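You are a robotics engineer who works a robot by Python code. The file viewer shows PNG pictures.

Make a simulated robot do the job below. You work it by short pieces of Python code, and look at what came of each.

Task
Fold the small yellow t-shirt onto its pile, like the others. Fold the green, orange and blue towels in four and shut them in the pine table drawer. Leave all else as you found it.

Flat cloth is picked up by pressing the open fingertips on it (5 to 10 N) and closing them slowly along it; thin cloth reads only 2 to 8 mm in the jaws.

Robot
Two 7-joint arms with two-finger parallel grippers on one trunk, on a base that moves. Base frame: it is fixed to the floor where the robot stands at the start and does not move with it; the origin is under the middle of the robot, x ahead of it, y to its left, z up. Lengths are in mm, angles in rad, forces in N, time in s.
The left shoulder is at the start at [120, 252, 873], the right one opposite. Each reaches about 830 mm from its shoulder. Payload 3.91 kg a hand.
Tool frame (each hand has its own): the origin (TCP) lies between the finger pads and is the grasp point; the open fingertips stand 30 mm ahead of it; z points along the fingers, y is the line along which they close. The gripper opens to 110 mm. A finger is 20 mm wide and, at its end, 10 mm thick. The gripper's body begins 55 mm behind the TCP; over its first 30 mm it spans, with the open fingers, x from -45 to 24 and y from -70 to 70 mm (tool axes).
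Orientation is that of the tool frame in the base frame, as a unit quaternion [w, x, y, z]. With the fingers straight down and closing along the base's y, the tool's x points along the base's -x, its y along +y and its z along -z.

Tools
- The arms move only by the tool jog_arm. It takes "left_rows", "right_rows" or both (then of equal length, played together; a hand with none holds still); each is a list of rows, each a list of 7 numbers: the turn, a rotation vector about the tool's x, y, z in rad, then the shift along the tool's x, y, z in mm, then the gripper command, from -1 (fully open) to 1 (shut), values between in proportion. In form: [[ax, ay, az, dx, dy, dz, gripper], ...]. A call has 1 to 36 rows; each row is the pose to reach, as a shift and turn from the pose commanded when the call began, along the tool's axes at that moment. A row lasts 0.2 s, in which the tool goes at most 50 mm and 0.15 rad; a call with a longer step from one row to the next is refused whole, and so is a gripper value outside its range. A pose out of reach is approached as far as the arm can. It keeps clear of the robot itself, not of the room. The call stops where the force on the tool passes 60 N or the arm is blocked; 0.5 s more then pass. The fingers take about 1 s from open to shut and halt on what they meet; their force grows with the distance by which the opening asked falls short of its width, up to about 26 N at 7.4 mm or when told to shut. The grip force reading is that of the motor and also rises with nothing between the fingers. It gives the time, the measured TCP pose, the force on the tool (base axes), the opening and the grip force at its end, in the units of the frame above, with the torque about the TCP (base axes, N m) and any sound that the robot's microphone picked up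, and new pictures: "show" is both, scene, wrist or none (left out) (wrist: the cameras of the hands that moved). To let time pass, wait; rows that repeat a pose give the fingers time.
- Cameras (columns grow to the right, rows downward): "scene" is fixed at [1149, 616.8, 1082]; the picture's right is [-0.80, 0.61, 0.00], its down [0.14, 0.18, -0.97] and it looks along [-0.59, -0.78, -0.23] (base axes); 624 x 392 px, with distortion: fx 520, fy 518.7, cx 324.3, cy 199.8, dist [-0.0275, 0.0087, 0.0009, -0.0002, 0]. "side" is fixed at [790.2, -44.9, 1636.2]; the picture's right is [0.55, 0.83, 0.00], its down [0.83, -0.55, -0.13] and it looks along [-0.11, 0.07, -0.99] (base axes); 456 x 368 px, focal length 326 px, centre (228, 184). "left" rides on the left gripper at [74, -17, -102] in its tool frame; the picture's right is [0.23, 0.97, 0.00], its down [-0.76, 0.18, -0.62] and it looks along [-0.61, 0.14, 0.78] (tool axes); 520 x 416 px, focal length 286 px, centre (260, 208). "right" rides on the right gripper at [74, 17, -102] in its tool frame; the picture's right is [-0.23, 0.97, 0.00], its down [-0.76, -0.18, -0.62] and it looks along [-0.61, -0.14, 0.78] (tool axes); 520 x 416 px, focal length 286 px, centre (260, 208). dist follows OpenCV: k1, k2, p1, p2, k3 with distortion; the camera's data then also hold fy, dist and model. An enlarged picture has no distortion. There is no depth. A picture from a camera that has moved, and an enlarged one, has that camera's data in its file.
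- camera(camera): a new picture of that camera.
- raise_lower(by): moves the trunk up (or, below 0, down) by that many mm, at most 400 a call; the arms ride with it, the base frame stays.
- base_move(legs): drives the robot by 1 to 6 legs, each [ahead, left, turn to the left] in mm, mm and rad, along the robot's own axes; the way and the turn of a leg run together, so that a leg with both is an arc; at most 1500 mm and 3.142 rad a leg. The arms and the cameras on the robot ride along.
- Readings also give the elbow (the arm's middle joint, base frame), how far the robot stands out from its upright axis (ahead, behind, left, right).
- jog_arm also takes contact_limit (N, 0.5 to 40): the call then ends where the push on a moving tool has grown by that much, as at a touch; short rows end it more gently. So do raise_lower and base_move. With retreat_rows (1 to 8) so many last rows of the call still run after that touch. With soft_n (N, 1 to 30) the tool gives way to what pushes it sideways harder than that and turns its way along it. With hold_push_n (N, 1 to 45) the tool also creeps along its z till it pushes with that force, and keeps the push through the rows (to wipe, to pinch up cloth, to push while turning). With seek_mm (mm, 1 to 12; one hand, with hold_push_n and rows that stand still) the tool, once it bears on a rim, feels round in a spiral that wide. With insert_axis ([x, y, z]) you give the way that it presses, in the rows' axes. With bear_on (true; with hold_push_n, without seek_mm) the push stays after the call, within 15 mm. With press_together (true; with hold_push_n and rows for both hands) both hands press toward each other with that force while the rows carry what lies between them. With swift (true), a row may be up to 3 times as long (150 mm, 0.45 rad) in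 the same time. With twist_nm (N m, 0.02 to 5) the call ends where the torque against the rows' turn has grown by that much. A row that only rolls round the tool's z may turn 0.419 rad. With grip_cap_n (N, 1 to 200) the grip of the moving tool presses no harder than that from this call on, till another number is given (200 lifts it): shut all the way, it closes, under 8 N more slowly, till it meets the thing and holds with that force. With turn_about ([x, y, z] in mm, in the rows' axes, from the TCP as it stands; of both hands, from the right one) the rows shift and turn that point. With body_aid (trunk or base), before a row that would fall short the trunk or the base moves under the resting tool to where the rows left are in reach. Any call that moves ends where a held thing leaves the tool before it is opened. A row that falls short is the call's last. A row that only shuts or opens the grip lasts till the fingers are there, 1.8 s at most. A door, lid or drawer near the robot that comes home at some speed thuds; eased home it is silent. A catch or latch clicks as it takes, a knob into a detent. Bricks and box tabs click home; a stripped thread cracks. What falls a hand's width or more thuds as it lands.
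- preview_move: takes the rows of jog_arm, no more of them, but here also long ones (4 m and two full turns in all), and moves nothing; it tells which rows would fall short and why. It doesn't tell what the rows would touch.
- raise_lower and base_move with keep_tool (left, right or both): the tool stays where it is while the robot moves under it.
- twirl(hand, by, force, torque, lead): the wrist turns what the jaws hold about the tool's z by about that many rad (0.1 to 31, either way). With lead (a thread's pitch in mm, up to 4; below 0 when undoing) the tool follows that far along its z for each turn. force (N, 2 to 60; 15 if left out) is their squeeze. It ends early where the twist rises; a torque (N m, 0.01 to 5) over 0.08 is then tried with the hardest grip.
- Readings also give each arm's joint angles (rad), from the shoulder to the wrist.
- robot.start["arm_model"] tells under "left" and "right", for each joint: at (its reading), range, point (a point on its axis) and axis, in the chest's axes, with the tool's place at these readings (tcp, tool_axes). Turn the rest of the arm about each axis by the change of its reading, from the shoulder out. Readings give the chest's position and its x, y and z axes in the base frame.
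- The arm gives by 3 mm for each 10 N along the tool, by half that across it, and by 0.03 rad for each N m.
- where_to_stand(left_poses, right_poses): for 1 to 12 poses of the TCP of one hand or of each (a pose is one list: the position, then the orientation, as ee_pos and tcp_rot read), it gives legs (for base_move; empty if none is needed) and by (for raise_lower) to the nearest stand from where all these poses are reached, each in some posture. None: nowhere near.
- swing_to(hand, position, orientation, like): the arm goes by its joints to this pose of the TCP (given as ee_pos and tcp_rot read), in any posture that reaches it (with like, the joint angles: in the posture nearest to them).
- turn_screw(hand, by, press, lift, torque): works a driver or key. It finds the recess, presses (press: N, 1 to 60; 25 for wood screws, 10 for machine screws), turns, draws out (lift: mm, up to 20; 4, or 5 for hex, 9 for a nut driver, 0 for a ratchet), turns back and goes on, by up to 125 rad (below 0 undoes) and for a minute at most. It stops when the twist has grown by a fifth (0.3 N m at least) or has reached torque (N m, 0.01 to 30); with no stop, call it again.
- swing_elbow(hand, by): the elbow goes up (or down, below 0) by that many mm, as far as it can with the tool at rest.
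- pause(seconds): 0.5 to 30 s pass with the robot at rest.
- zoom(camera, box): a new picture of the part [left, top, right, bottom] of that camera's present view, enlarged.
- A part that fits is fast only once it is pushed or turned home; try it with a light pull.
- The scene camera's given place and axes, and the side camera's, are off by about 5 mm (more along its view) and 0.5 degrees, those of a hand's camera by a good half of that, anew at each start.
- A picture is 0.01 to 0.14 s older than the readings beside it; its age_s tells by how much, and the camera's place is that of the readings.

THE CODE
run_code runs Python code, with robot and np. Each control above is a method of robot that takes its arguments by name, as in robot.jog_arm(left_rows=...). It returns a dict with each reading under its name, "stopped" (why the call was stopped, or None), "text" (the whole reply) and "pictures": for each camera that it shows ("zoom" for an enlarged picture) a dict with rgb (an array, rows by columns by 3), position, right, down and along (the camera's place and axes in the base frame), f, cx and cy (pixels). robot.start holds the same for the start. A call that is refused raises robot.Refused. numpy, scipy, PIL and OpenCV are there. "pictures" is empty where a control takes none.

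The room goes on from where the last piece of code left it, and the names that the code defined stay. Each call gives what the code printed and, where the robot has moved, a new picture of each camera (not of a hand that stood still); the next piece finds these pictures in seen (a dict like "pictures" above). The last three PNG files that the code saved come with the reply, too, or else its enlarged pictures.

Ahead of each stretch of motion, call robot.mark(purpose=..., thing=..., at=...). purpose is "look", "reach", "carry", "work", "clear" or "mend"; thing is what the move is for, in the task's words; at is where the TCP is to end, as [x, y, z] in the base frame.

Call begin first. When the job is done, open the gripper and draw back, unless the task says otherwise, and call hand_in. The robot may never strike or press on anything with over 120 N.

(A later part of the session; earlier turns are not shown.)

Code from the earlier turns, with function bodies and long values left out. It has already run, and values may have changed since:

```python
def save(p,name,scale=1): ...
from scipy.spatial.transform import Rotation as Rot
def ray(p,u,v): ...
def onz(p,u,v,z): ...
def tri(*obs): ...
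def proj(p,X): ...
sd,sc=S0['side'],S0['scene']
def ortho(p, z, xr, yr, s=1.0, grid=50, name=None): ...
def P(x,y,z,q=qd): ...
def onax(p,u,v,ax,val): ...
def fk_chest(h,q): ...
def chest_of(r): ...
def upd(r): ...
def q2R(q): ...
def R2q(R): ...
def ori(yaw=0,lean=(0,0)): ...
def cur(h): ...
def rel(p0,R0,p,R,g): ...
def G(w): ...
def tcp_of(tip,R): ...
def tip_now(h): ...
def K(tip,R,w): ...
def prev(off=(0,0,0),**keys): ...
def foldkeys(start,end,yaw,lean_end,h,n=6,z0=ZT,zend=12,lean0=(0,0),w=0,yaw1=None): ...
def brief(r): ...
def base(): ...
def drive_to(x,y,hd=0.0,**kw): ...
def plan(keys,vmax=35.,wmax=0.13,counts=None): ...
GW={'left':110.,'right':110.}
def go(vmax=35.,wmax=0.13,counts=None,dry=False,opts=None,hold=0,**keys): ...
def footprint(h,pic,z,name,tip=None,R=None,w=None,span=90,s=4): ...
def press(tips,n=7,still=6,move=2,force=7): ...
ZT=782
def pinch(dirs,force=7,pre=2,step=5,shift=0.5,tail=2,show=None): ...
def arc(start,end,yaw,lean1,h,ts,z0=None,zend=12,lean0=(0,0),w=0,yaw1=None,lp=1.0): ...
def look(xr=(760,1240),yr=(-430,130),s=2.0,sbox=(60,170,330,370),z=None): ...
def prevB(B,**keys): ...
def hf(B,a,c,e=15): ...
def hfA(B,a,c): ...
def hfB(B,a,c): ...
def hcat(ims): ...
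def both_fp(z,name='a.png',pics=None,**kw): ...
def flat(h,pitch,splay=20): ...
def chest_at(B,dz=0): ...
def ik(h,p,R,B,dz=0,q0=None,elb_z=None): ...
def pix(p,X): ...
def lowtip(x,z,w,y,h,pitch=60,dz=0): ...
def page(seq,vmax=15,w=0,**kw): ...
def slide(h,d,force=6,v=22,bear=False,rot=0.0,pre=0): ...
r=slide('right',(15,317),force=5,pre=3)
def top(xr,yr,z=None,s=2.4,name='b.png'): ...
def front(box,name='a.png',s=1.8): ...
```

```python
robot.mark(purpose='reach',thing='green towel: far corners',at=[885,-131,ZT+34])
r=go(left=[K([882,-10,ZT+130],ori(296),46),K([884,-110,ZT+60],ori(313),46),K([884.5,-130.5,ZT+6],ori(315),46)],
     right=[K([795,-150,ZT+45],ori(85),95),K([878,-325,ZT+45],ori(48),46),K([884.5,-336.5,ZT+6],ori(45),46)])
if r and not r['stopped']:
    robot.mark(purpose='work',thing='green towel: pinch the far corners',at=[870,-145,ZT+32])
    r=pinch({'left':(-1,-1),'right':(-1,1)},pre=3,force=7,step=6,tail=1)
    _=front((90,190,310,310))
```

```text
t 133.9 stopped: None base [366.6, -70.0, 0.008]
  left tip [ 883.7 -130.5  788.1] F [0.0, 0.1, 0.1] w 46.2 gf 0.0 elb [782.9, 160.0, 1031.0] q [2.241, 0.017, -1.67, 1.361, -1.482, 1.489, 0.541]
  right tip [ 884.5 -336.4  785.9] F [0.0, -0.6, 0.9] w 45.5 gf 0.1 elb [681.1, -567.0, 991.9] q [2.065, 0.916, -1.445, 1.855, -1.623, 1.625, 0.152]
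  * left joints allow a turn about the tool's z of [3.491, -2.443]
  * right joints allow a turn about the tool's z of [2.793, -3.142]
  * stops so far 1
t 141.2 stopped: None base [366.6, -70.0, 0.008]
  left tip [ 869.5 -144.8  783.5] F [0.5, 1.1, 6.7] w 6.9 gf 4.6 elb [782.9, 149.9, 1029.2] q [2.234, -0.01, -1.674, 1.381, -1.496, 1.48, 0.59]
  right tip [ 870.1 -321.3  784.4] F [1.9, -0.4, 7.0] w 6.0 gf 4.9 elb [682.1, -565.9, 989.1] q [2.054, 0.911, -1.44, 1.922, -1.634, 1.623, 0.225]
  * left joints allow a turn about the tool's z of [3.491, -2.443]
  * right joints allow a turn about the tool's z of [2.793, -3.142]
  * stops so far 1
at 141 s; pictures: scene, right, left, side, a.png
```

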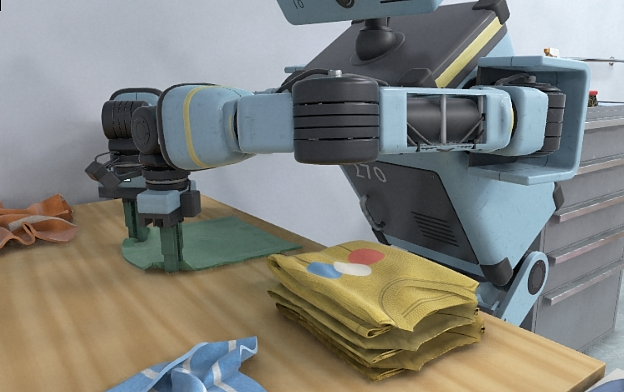

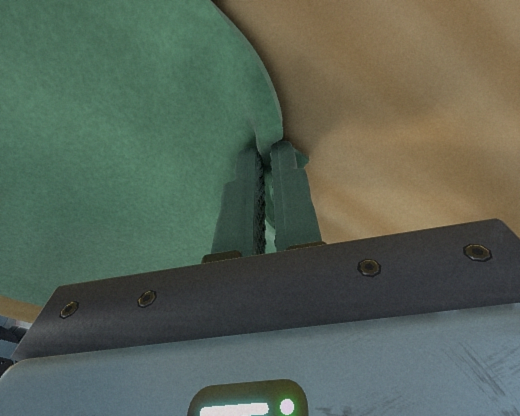

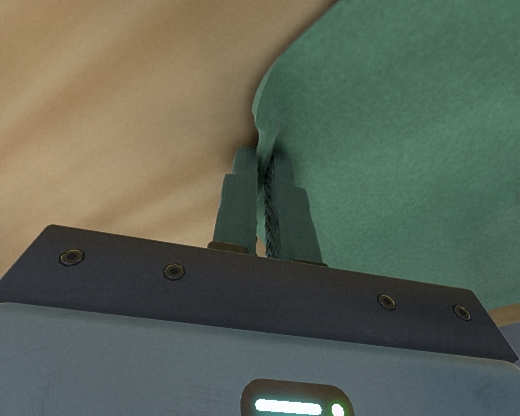

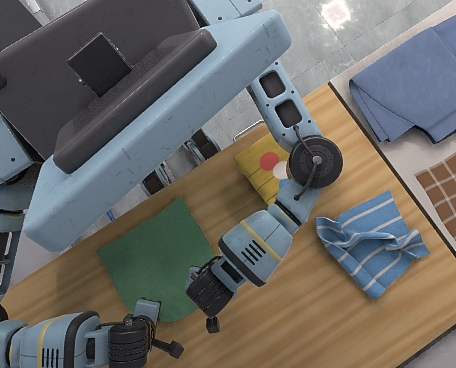

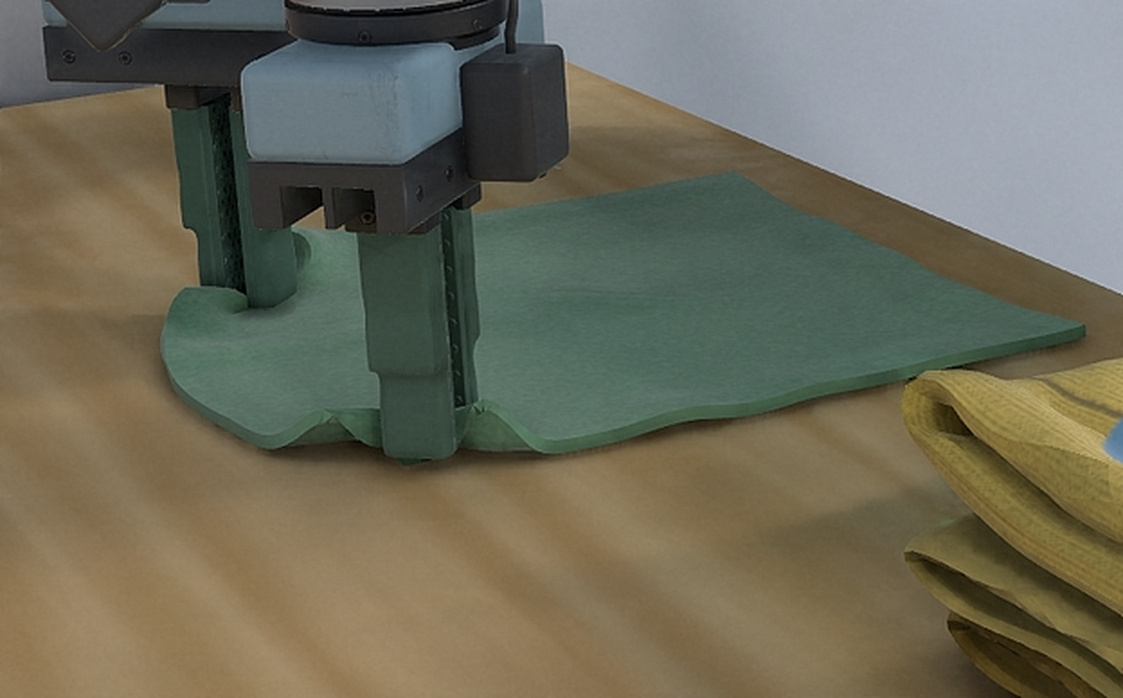

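```python
robot.mark(purpose='work',thing='green towel: first fold',at=[692,-143,ZT+45])
ts=[0.15,0.3,0.45,0.6,0.75,0.88,1.0]
r=go(vmax=25,left=arc((869.5,-145),(692,-143),315,(10,0),76,ts,z0=ZT+4,zend=14),right=arc((870,-321),(692,-319),45,(10,0),76,ts,z0=ZT+4,zend=14))
_=front((120,180,330,300))
```

```text
14 rows; right hand would fall short: row 10, 11, 12, 13, 14 (row 10: joint 4 at its end (1 is at the shoulder); short by 13.0 mm and 0.017 rad; the last pose is in reach with the trunk moved by 150.0 mm; with body_aid the robot looks for a place from which the rows are in reach)
at 141 s; pictures: scene, side, a.png
```

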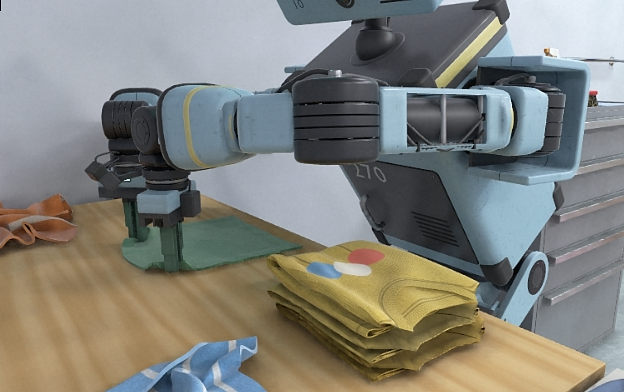

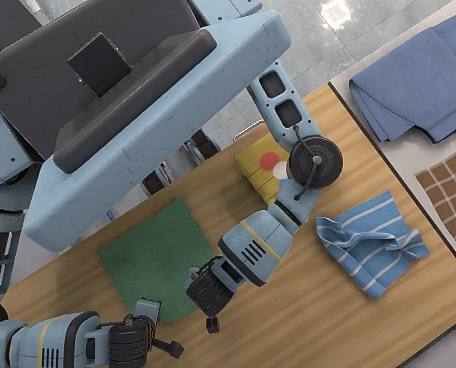

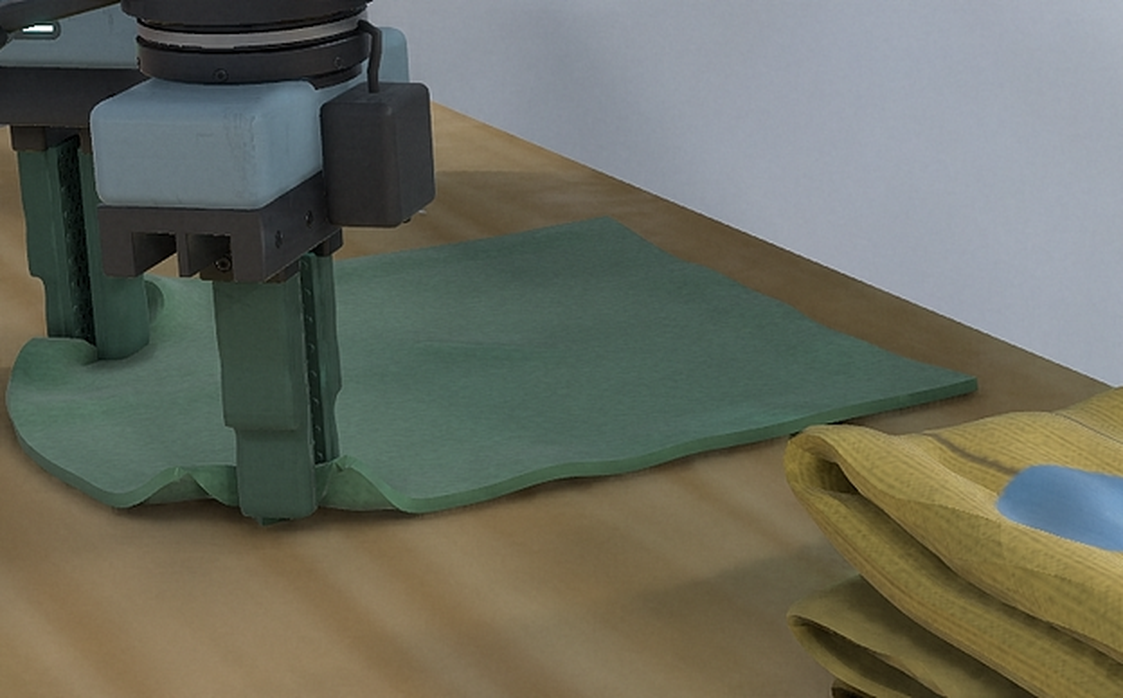

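```python
r=go(vmax=25,left=arc((869.5,-145),(692,-143),315,(0,0),76,ts,z0=ZT+4,zend=14),right=arc((870,-321),(692,-319),45,(0,0),76,ts,z0=ZT+4,zend=14))
_=front((120,180,330,300)); _=top((600,860),(-410,-50))
```

```text
14 rows; right hand would fall short: row 12, 13, 14 (row 12: joint 4 at its end (1 is at the shoulder); short by 13.0 mm and 0.0 rad; the last pose is in reach with the trunk moved by 100.0 mm; with body_aid the robot looks for a place from which the rows are in reach)
at 141 s; pictures: scene, side, a.png, b.png
```

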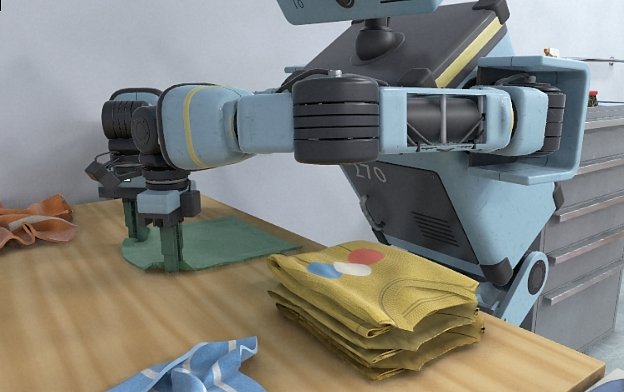

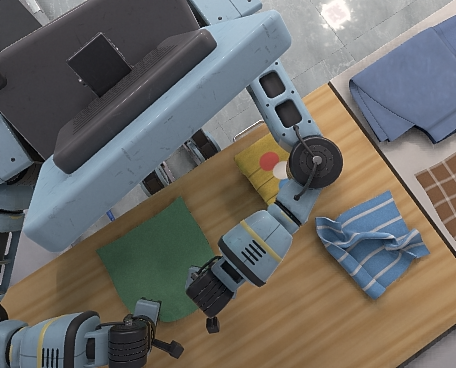

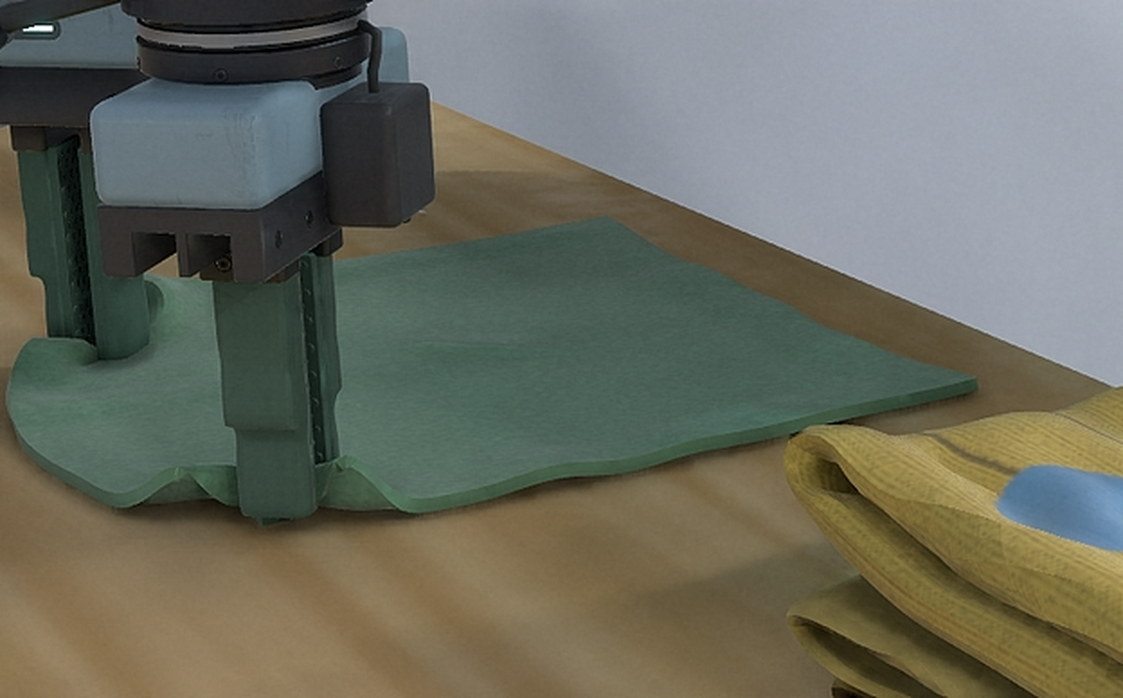

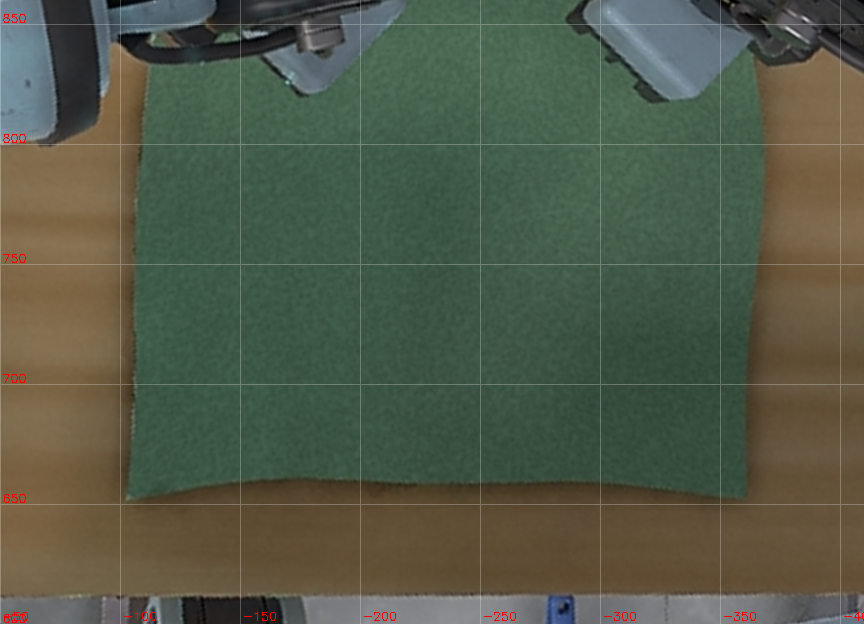

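```python
oL,oR=ori(315),ori(45)
r=go(vmax=25,left=[K([862,-145,ZT+40],oL,0),K([820,-144,ZT+74],oL,0)],right=[K([862,-321,ZT+40],oR,0),K([820,-320,ZT+74],oR,0)])
if r and not r['stopped']:
    b=base(); r=drive_to(b[0]-85,b[1],b[2])
if r and not r['stopped']:
    r=go(vmax=20,left=[K([705,-143,ZT+48],ori(315,(8,0)),0),K([695,-143,ZT+18],ori(315,(10,0)),0)],right=[K([705,-319,ZT+48],ori(45,(8,0)),0),K([695,-319,ZT+18],ori(45,(10,0)),0)])
_=front((120,180,330,300)); _=top((600,860),(-410,-50))
```

```text
t 142.8 stopped: None base [366.6, -70.0, 0.008]
  left tip [ 819.8 -144.5  852.7] F [0.1, -0.2, -0.1] w 6.6 gf 4.2 elb [779.0, 161.0, 1071.0] q [2.334, 0.023, -1.587, 1.562, -1.408, 1.562, 0.75]
  right tip [ 820.1 -320.   852.1] F [-0.2, -0.2, 0.2] w 5.5 gf 2.9 elb [665.1, -581.0, 1020.0] q [2.149, 0.981, -1.367, 2.098, -1.489, 1.735, 0.344]
  * left joints allow a turn about the tool's z of [3.665, -2.269]
  * right joints allow a turn about the tool's z of [2.618, -3.316]
  * stops so far 1
t 144.2 stopped: None base [280.4, -73.8, 0.011]
  left tip [ 733.7 -145.1  853.2] F [0.2, 0.0, 0.0] w 6.6 gf 4.2 elb [693.0, 160.1, 1070.8] q [2.334, 0.023, -1.587, 1.562, -1.408, 1.562, 0.749]
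  right tip [ 734.4 -320.9  852.7] F [-0.3, -0.1, 0.3] w 5.5 gf 2.4 elb [579.1, -582.0, 1020.0] q [2.149, 0.981, -1.367, 2.096, -1.487, 1.735, 0.344]
  * stops so far 1
t 145.7 stopped: None base [280.0, -73.8, 0.011]
  left tip [ 694.8 -143.1  799.9] F [0.3, -0.1, 0.3] w 6.4 gf 3.6 elb [695.0, 160.9, 1061.0] q [2.311, 0.023, -1.696, 1.834, -1.635, 1.456, 1.023]
  right tip [ 694.1 -319.2  800.4] F [-0.7, 0.0, 0.1] w 3.5 gf 25.9 elb [544.1, -606.0, 997.9] q [2.025, 1.103, -1.41, 2.396, -1.763, 1.59, 0.501]
  * left joints allow a turn about the tool's z of [4.014, -1.92]
  * right joints allow a turn about the tool's z of [2.443, -3.491]
  * stops so far 1
at 146 s; pictures: scene, right, left, side, a.png, b.png
```

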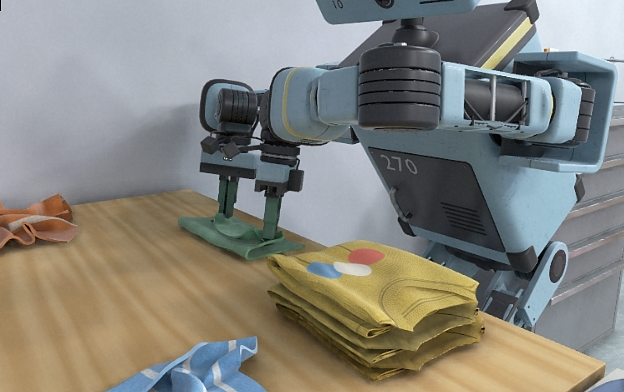

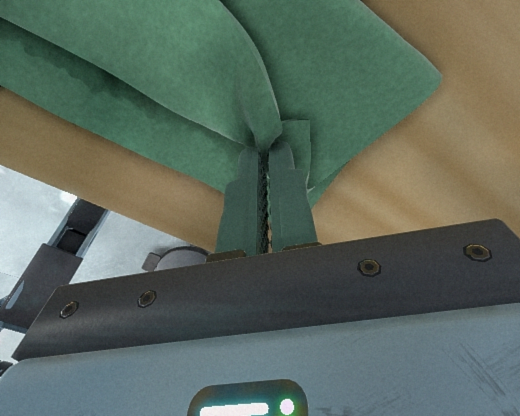

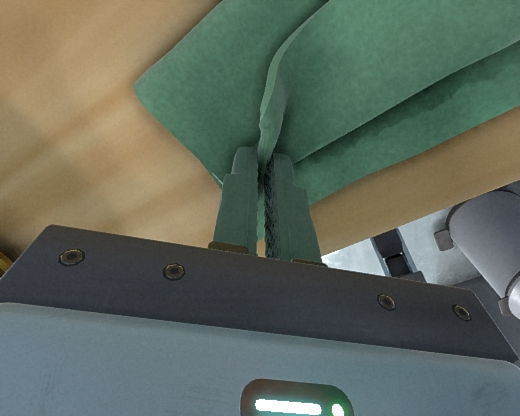

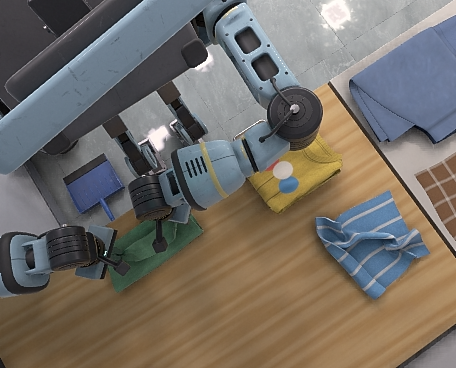

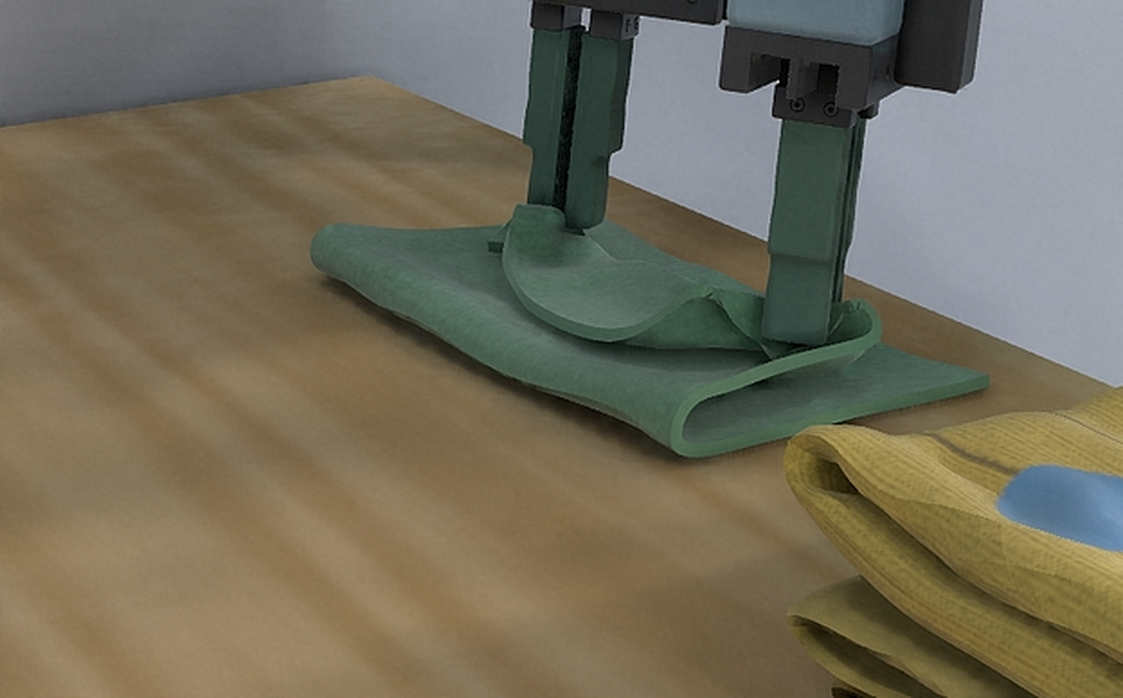

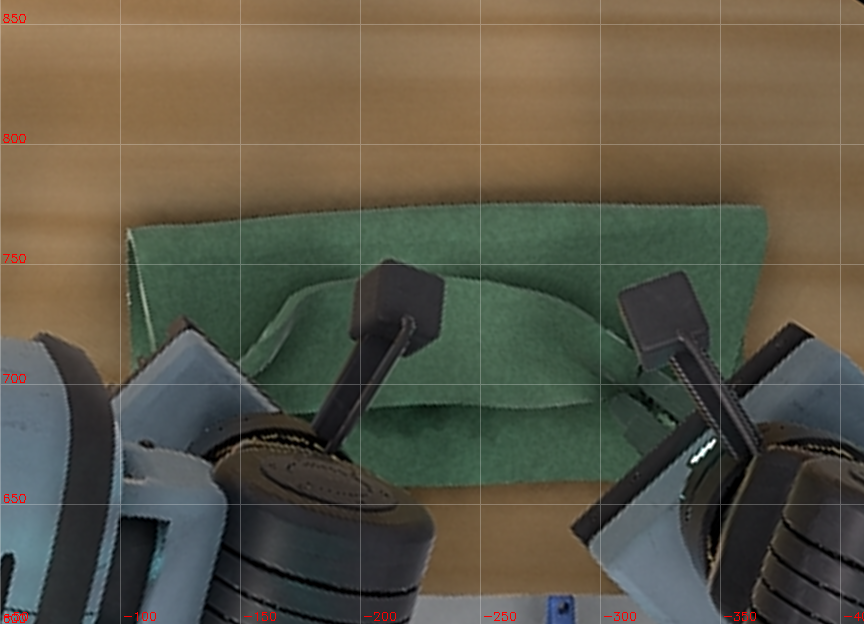

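```python
robot.mark(purpose='work',thing='green towel: square and smooth the first fold',at=[655,-110,ZT+100])
oL,oR=ori(315,(12,0)),ori(45,(12,0))
Lk=[K([742,-143,ZT+62],oL,0),K([712,-142,ZT+17],oL,0),K([708,-138,ZT+15],ori(315,(-3,3)),26),K([678,-124,ZT+12],ori(315,(-10,6)),26),K([642,-108,ZT+12],ori(315,(-10,6)),26),K([650,-105,ZT+75],ori(315,(-5,3)),30)]
Rk=[K([735,-319,ZT+62],oR,0),K([703,-320,ZT+17],oR,0),K([700,-324,ZT+15],ori(45,(-3,-3)),26),K([672,-338,ZT+12],ori(45,(-10,-6)),26),K([640,-354,ZT+12],ori(45,(-10,-6)),26),K([655,-355,ZT+75],ori(45,(-5,-3)),30)]
r=go(counts=[3,4,4,3,3,3],left=Lk,right=Rk)
_=front((120,180,330,300)); _=top((600,860),(-410,-50))
```

```text
t 150.3 stopped: None base [279.9, -73.8, 0.011]
  left tip [ 649.5 -104.6  856.5] F [0.2, 0.1, -0.4] w 28.6 gf 0.1 elb [693.0, 191.8, 1076.0] q [2.344, 0.119, -1.559, 1.871, -1.307, 1.585, 0.958]
  right tip [ 655.3 -355.1  856.8] F [0.0, -0.2, 0.1] w 29.0 gf 0.1 elb [533.0, -613.0, 1020.9] q [2.136, 1.145, -1.325, 2.314, -1.375, 1.813, 0.414]
  * left joints allow a turn about the tool's z of [4.014, -2.269]
  * right joints allow a turn about the tool's z of [2.618, -3.316]
  * stops so far 1
at 150 s; pictures: scene, right, left, side, a.png, b.png
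```

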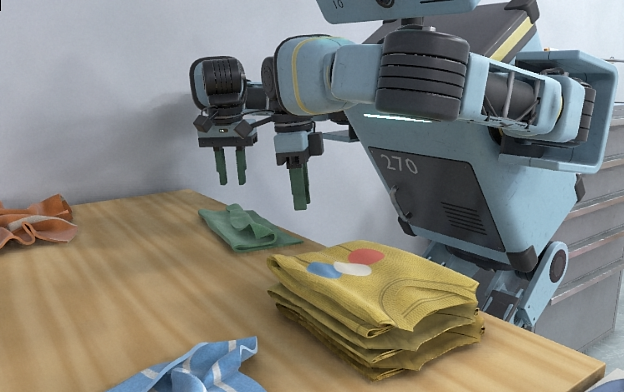

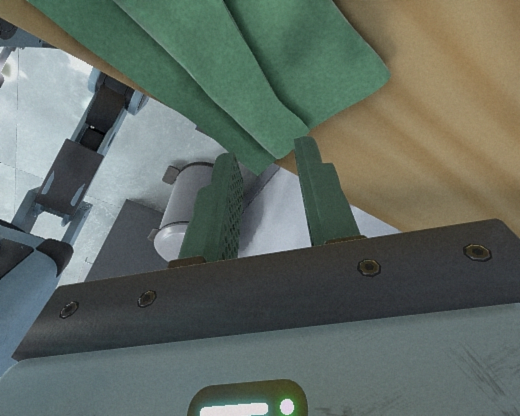

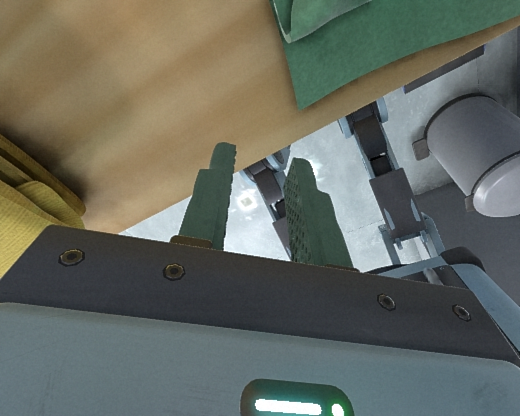

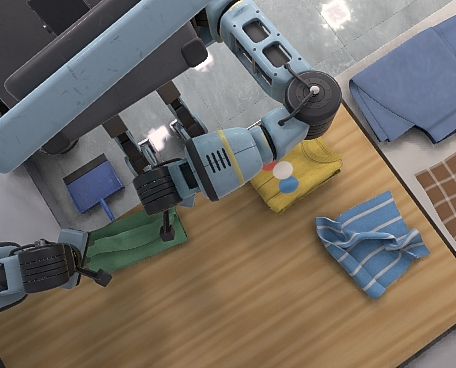

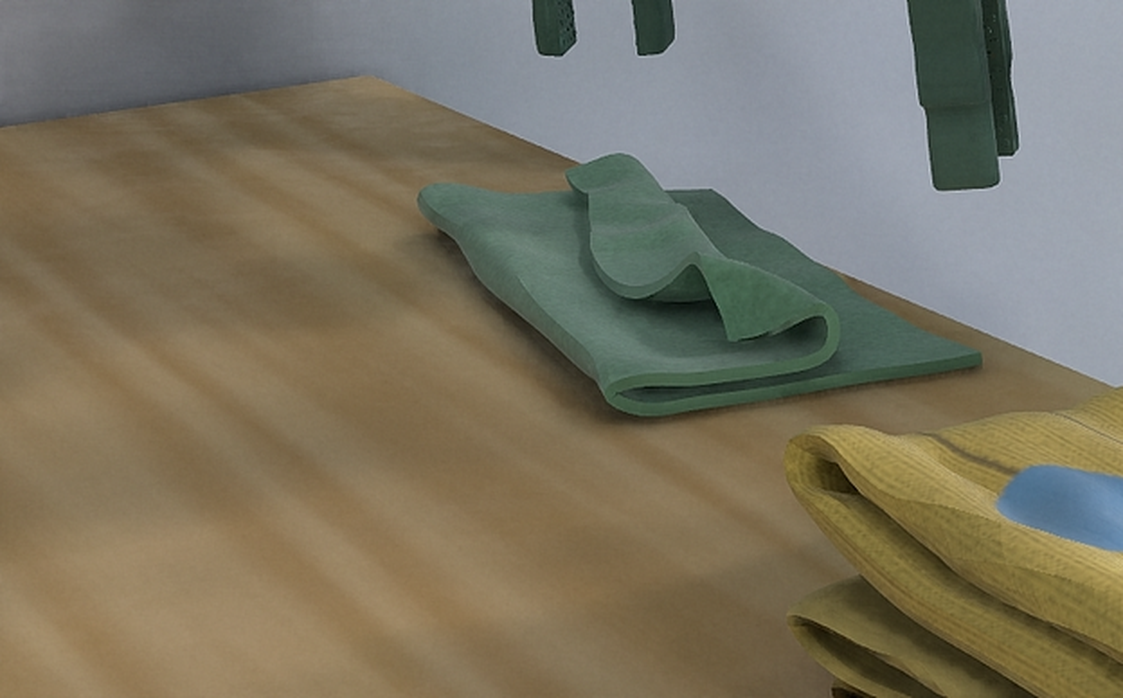

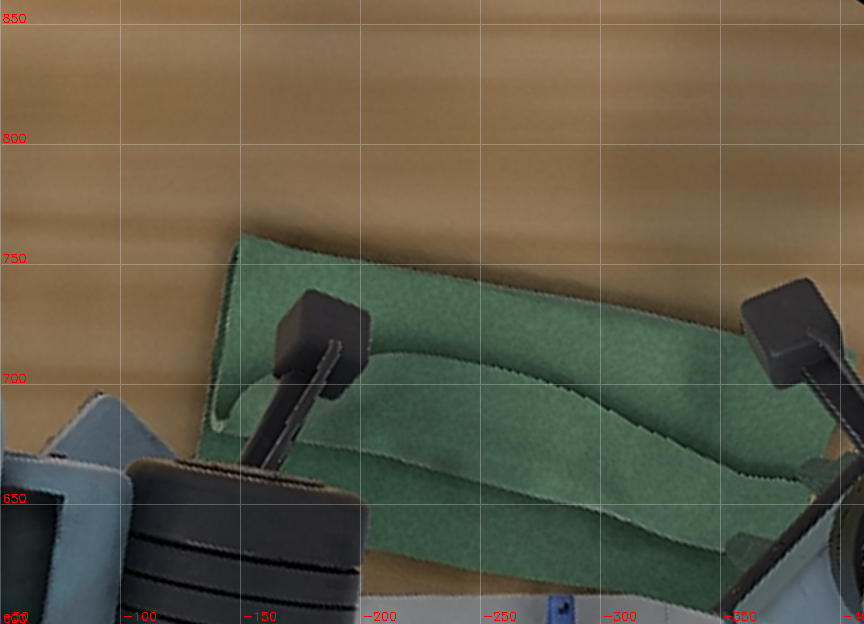

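```python
ZS=780.3   # table top as the arms read it
def pin_push_pose(far_xy,n,w,splay_dir,splay,dz=3.5,z=ZS+7,flipcam=False):
    """far finger's tip centre at far_xy, height z; near finger w+10 further along n and dz higher"""
    n=np.array([n[0],n[1],0.]); n/=np.linalg.norm(n)
    s=np.array([splay_dir[0],splay_dir[1],0.]); s-=n*(s@n); s/=np.linalg.norm(s)   # the way the fingers point sideways = camera side
    yaw=np.degrees(np.arctan2(s[1],s[0]))+(180 if flipcam else 0)
    t=min(np.radians(8),np.arcsin(dz/(w+10.)))
    R=Rot.from_rotvec(np.cross([0,0,-1.],n)*t)*Rot.from_rotvec(np.cross([0,0,-1.],s)*np.radians(splay))*ori(yaw)
    yv=R.apply([0,1,0]); yv*=np.sign(yv@n)
    return K(np.array([far_xy[0],far_xy[1],z])+yv*(w/2+5),R,w)
n=(-0.983,0.181)
fl,fr=(738,-188),(708,-348)
def up(k,dz): return (k[0]+[0,0,dz],k[1],k[2])
kL=pin_push_pose(fl,n,4,(0,-1),13,z=ZS+11); kR=pin_push_pose(fr,n,4,(0,1),13,z=ZS+11)
print(prev(left=[up(kL,40),kL,pin_push_pose(fl,n,105,(0,-1),13)],right=[up(kR,40),kR,pin_push_pose(fr,n,105,(0,1),13)]))
robot.mark(purpose='mend',thing='green towel: turn the curled edge over',at=list(kL[0].round()))
r=go(left=[up(kL,45),up(kL,12)],right=[up(kR,45),up(kR,12)])
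_=front((170,180,330,280)); _=top((580,800),(-430,-100),s=3)
```

```text
every row is in reach
t 152.5 stopped: None base [280.0, -73.8, 0.011]
  left tip [ 731.8 -187.2  804.1] F [-0.1, -0.2, -0.2] w 3.1 gf 0.0 elb [696.0, 154.1, 999.9] q [2.112, 0.003, -1.499, 1.443, -1.445, 1.466, -0.312]
  right tip [ 701.4 -346.8  804.2] F [-0.3, 0.0, 0.0] w 4.1 gf 0.2 elb [510.1, -624.9, 994.9] q [1.953, 1.218, -1.321, 2.136, -1.393, 1.503, -0.457]
  * left joints allow a turn about the tool's z of [2.618, -3.316]
  * right joints allow a turn about the tool's z of [3.491, -2.443]
  * stops so far 1
at 152 s; pictures: scene, right, left, side, a.png, b.png
```

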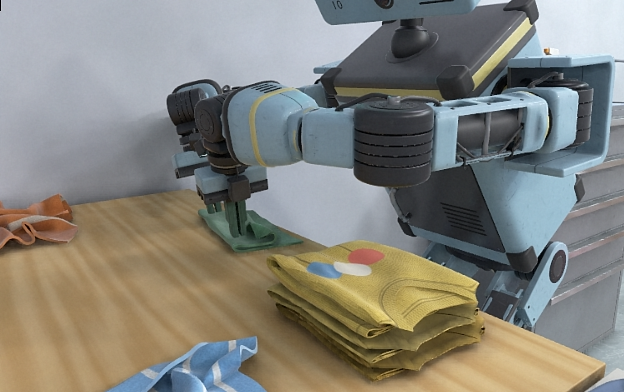

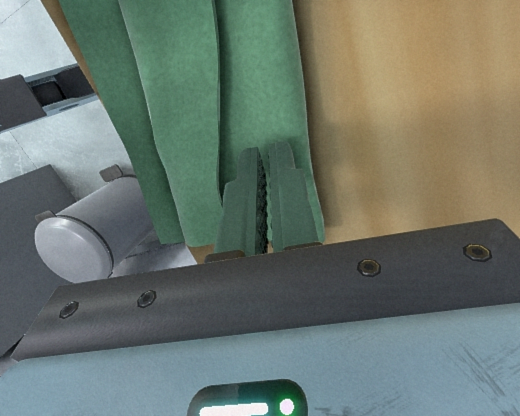

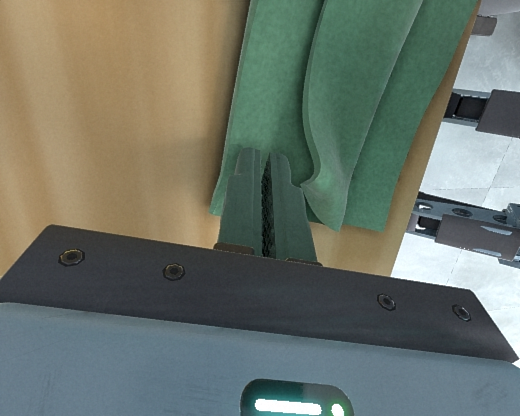

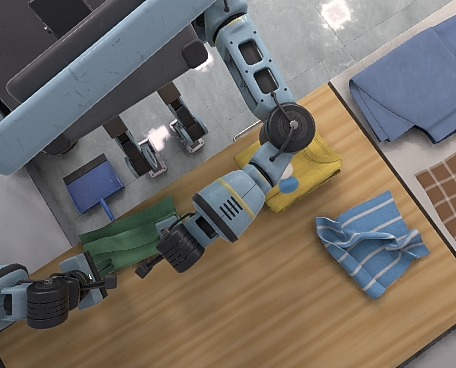

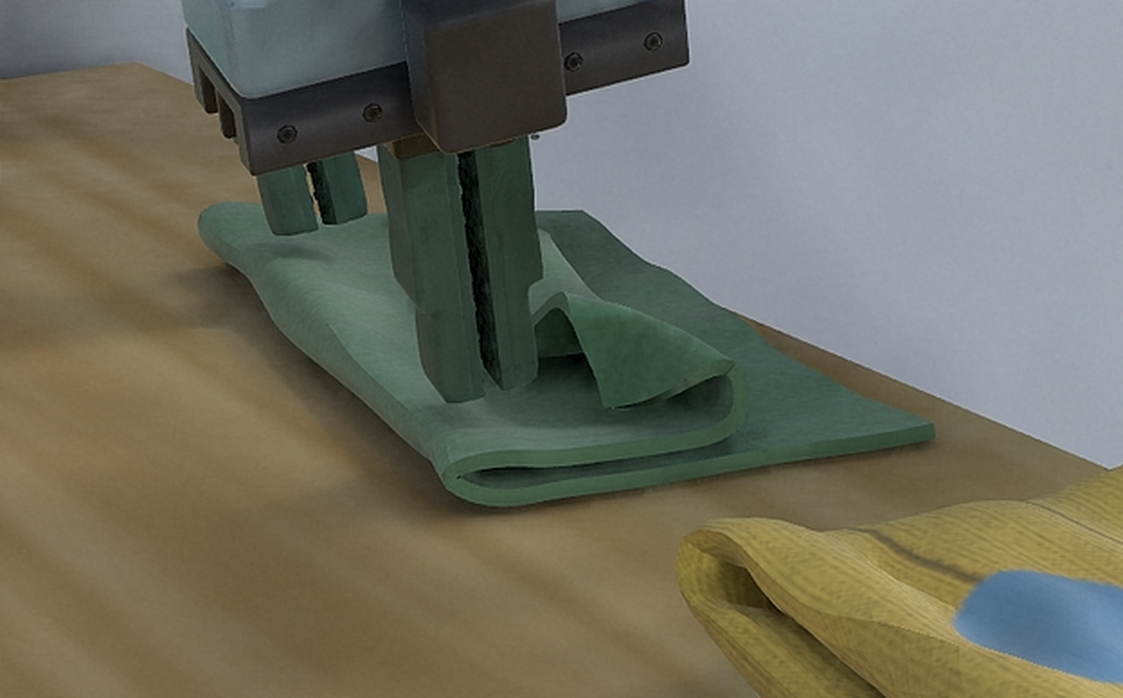

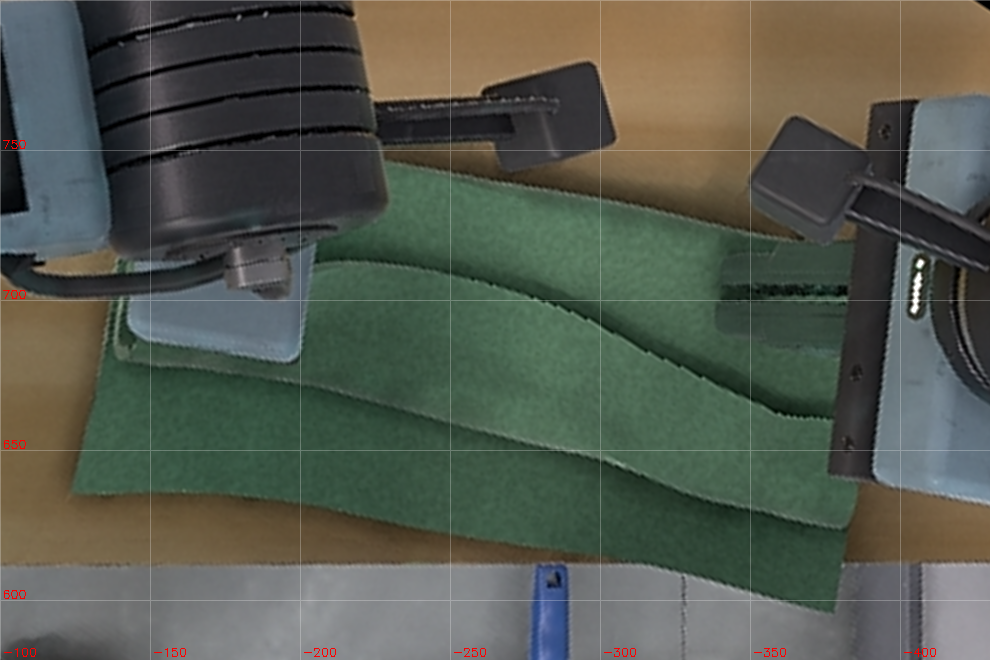

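```python
def pin_push(spec,w0=4,w1=105,steps=8,force=3,pre=5,dz=5,z=None):
    kw={}
    for h,(xy,n,sd_,sp) in spec.items():
        p0,R0=cur(h); zz_=ZS+11 if z is None else z
        ks=[pin_push_pose(xy,n,w,sd_,sp,dz=dz,z=zz_) for w in [w0]*pre+list(np.linspace(w0,w1,steps+1)[1:])]
        kw[h+'_rows']=[rel(p0,R0,k[0],k[1],G(k[2])) for k in ks]
    r=robot.jog_arm(**kw,hold_push_n=force)
    for h in spec: GW[h]=w1
    return brief(r)
r=pin_push({'left':(fl,n,(0,-1),13),'right':(fr,n,(0,1),13)},pre=4)
_=front((170,180,330,280)); _=top((560,800),(-430,-100),s=3)
```

```text
t 155.6 stopped: None base [280.0, -73.8, 0.011]
  left tip [ 680.4 -177.8  791.5] F [-0.4, 0.1, 1.1] w 104.6 gf 0.1 elb [696.9, 178.0, 996.0] q [2.105, 0.075, -1.539, 1.749, -1.576, 1.384, -0.089]
  right tip [ 651.8 -336.9  791.7] F [0.5, 0.7, 2.0] w 104.9 gf 0.5 elb [475.0, -639.0, 995.9] q [1.897, 1.33, -1.316, 2.388, -1.513, 1.41, -0.339]
  * left joints allow a turn about the tool's z of [2.793, -2.967]
  * right joints allow a turn about the tool's z of [3.316, -2.618]
  * stops so far 1
at 156 s; pictures: scene, right, left, side, a.png, b.png
```

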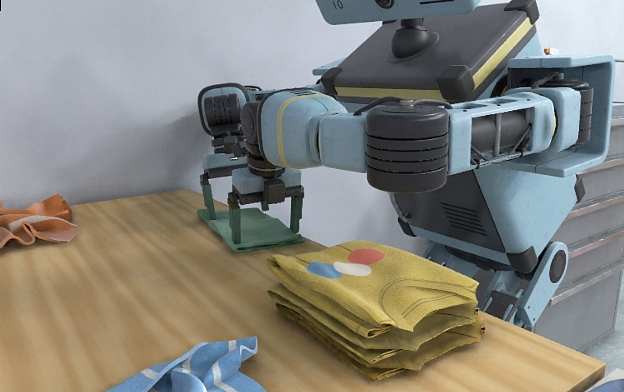

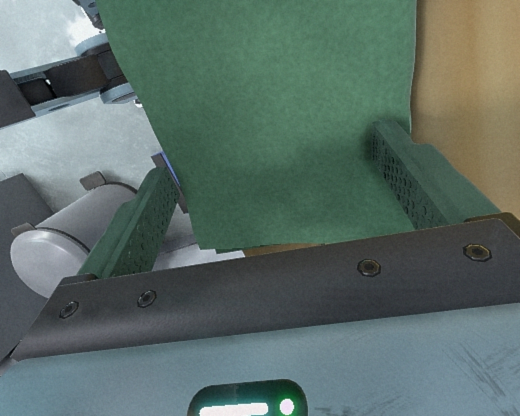

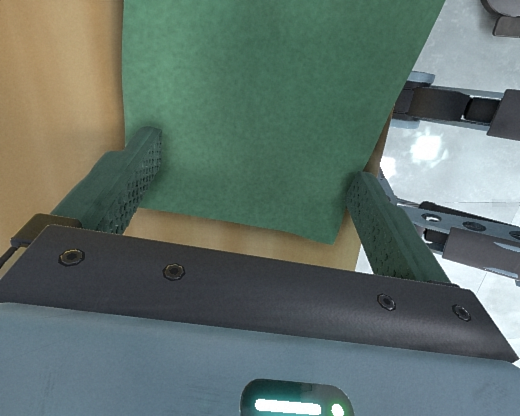

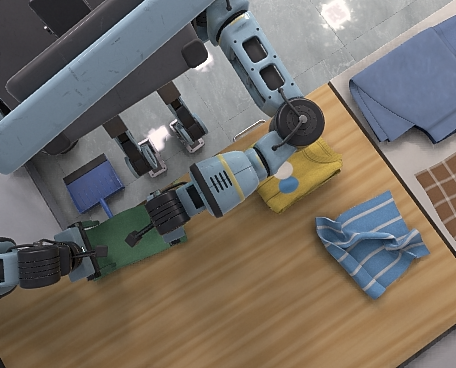

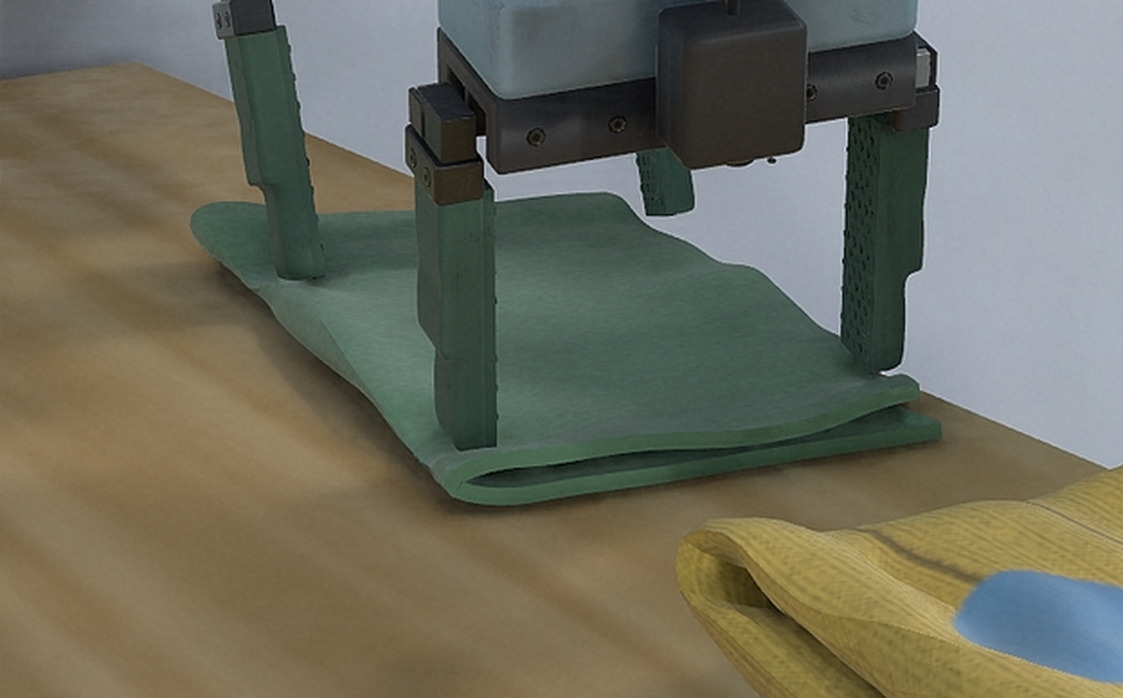

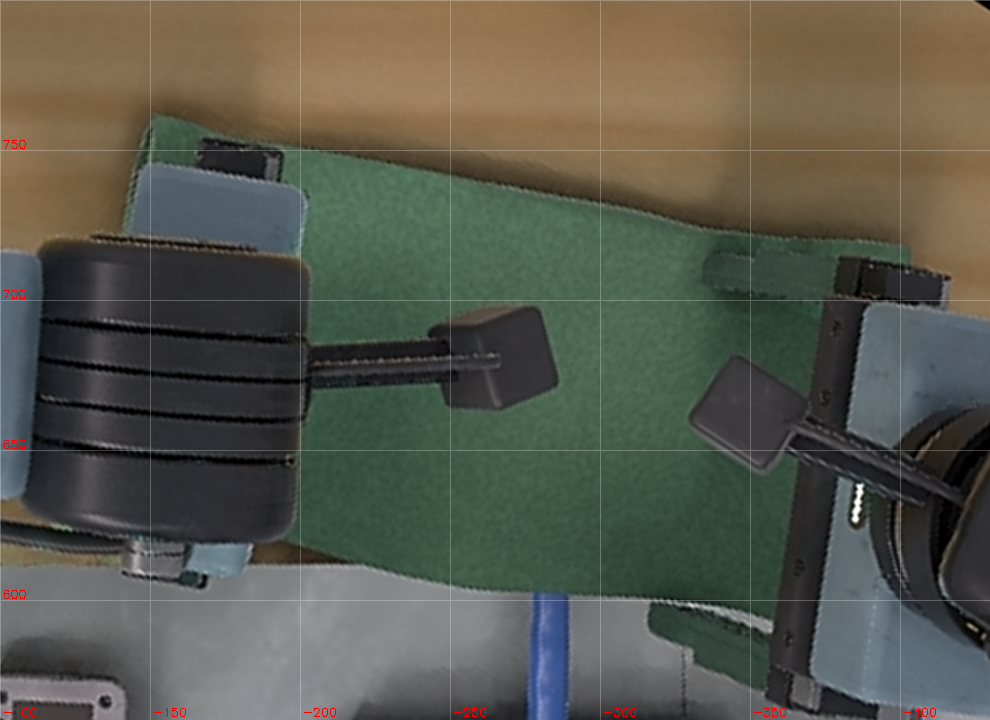

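```python
def lift(h,dz=40,w=None):
    p,R=cur(h); return (p+[0,0,dz],R,GW[h] if w is None else w)
u=np.array([-0.172,-0.985]); e0=np.array([699,-138.]); yawG=-9.9
c0=e0+u*29
robot.mark(purpose='reach',thing='green towel: left end',at=[c0[0],c0[1],ZT+40])
r=go(wmax=0.145,left=[lift('left',35),K([770,10,ZT+130],ori(270),60),K([790,60,ZT+160],ori(270),40)],
     right=[lift('right',35),K([680,-230,ZT+60],ori(20),50),K([c0[0],c0[1],ZT+32],ori(yawG),38)])
zr=robot.camera(camera='right')['pictures']['right']; footprint('right',zr,ZT+8,'a.png');
```

```text
t 158.8 stopped: None base [279.9, -73.9, 0.011]
  left tip [790.3  60.1 941.5] F [0.0, -0.1, -0.1] w 40.0 gf 0.2 elb [654.2, 328.1, 1091.0] q [2.405, 0.541, -1.449, 1.709, -1.337, 1.778, -0.372]
  right tip [ 693.5 -165.9  812.7] F [-0.4, -0.3, 0.3] w 38.1 gf 0.0 elb [666.0, -471.0, 998.9] q [2.094, 0.552, -1.438, 2.128, -1.58, 1.688, 1.756]
  * left joints allow a turn about the tool's z of [2.618, -3.491]
  * right joints allow a turn about the tool's z of [1.222, -4.712]
  * stops so far 1
at 159 s; pictures: scene, right, left, side, a.png
```

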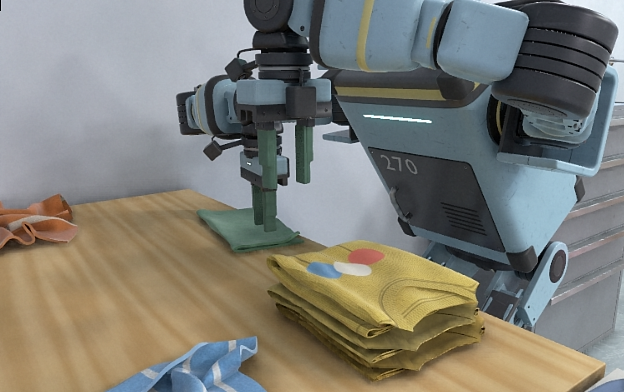

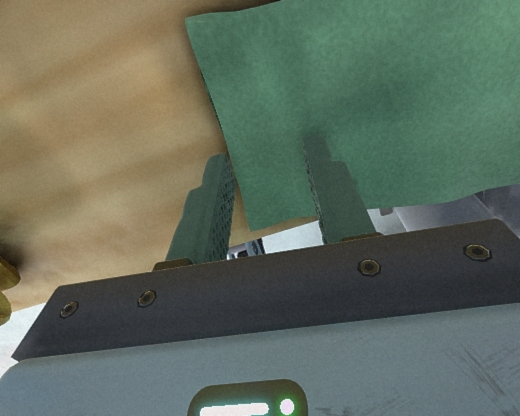

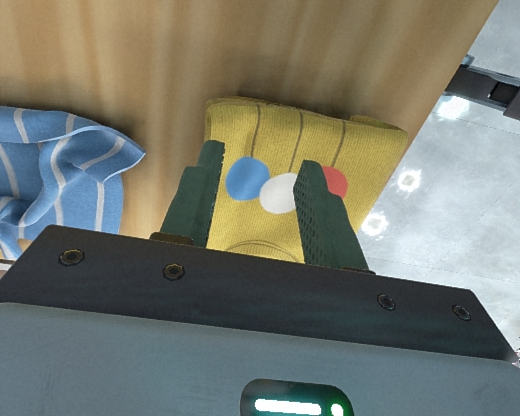

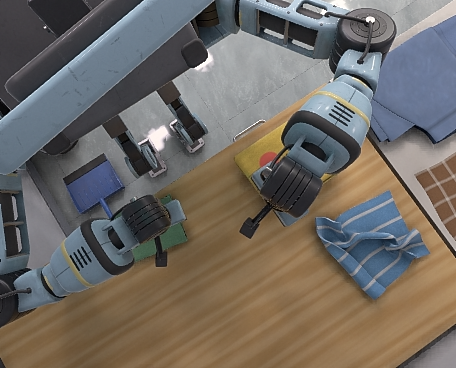

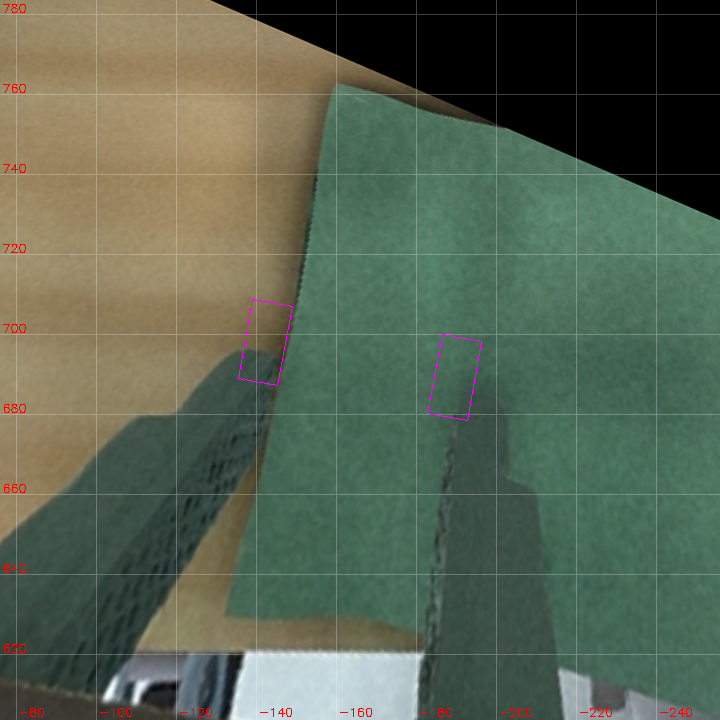

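```python
def pinch(dirs,force=7,pre=3,step=6,last=17,jaw=8,tail=1):
    """close under a push, the inner finger staying put; the last stretch is one order, so the grip gets its full force"""
    kw={}; n=int(np.ceil((max(GW[h] for h in dirs)-last)/step))
    for h,d in dirs.items():
        p0,R0=cur(h); w0=GW[h]; d=np.array(list(d)+[0]*(3-len(d)),float)
        if np.linalg.norm(d)>0: d=d/np.linalg.norm(d)
        rows=[rel(p0,R0,p0,R0,G(w0))]*pre
        for w in np.linspace(w0,last,n+1)[1:]: rows.append(rel(p0,R0,p0+d*0.5*(w0-w),R0,G(w)))
        rows.append(rel(p0,R0,p0+d*0.5*(w0-jaw),R0,1.0))
        kw[h+'_rows']=rows+[rows[-1]]*tail
    r=robot.jog_arm(**kw,hold_push_n=force)
    for h in dirs: GW[h]=0.
    return brief(r)
r=go(counts=[3],right=[K([691,-177,ZS+11],ori(yawG),40)])
robot.mark(purpose='work',thing='green towel: second fold',at=[665,-342,ZT+55])
r=pinch({'right':u},force=8,pre=4,jaw=12,last=22)
_=front((170,180,330,280))
```

```text
t 160.0 stopped: None base [280.0, -73.8, 0.011]
  left tip [790.4  60.2 941.2] F [0.1, -0.3, -0.5] w 40.0 gf 0.0 elb [655.0, 328.1, 1091.2] q [2.405, 0.539, -1.449, 1.709, -1.337, 1.778, -0.372]
  right tip [ 691.2 -177.3  792.6] F [0.0, 0.2, 0.7] w 41.2 gf 0.0 elb [657.9, -484.1, 986.9] q [2.053, 0.597, -1.461, 2.162, -1.635, 1.656, 1.731]
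  * right joints allow a turn about the tool's z of [1.222, -4.712]
  * stops so far 1
t 162.3 stopped: None base [279.9, -73.8, 0.011]
  left tip [790.   60.4 941.4] F [0.1, -0.1, -0.1] w 40.0 gf 0.1 elb [655.0, 328.1, 1091.2] q [2.405, 0.539, -1.449, 1.709, -1.337, 1.778, -0.372]
  right tip [ 689.  -190.2  787.3] F [-0.8, 1.6, 8.0] w 9.2 gf 25.2 elb [649.8, -498.0, 983.0] q [2.035, 0.646, -1.459, 2.185, -1.644, 1.644, 1.703]
  * right joints allow a turn about the tool's z of [1.222, -4.712]
  * stops so far 1
at 162 s; pictures: scene, right, side, a.png
```

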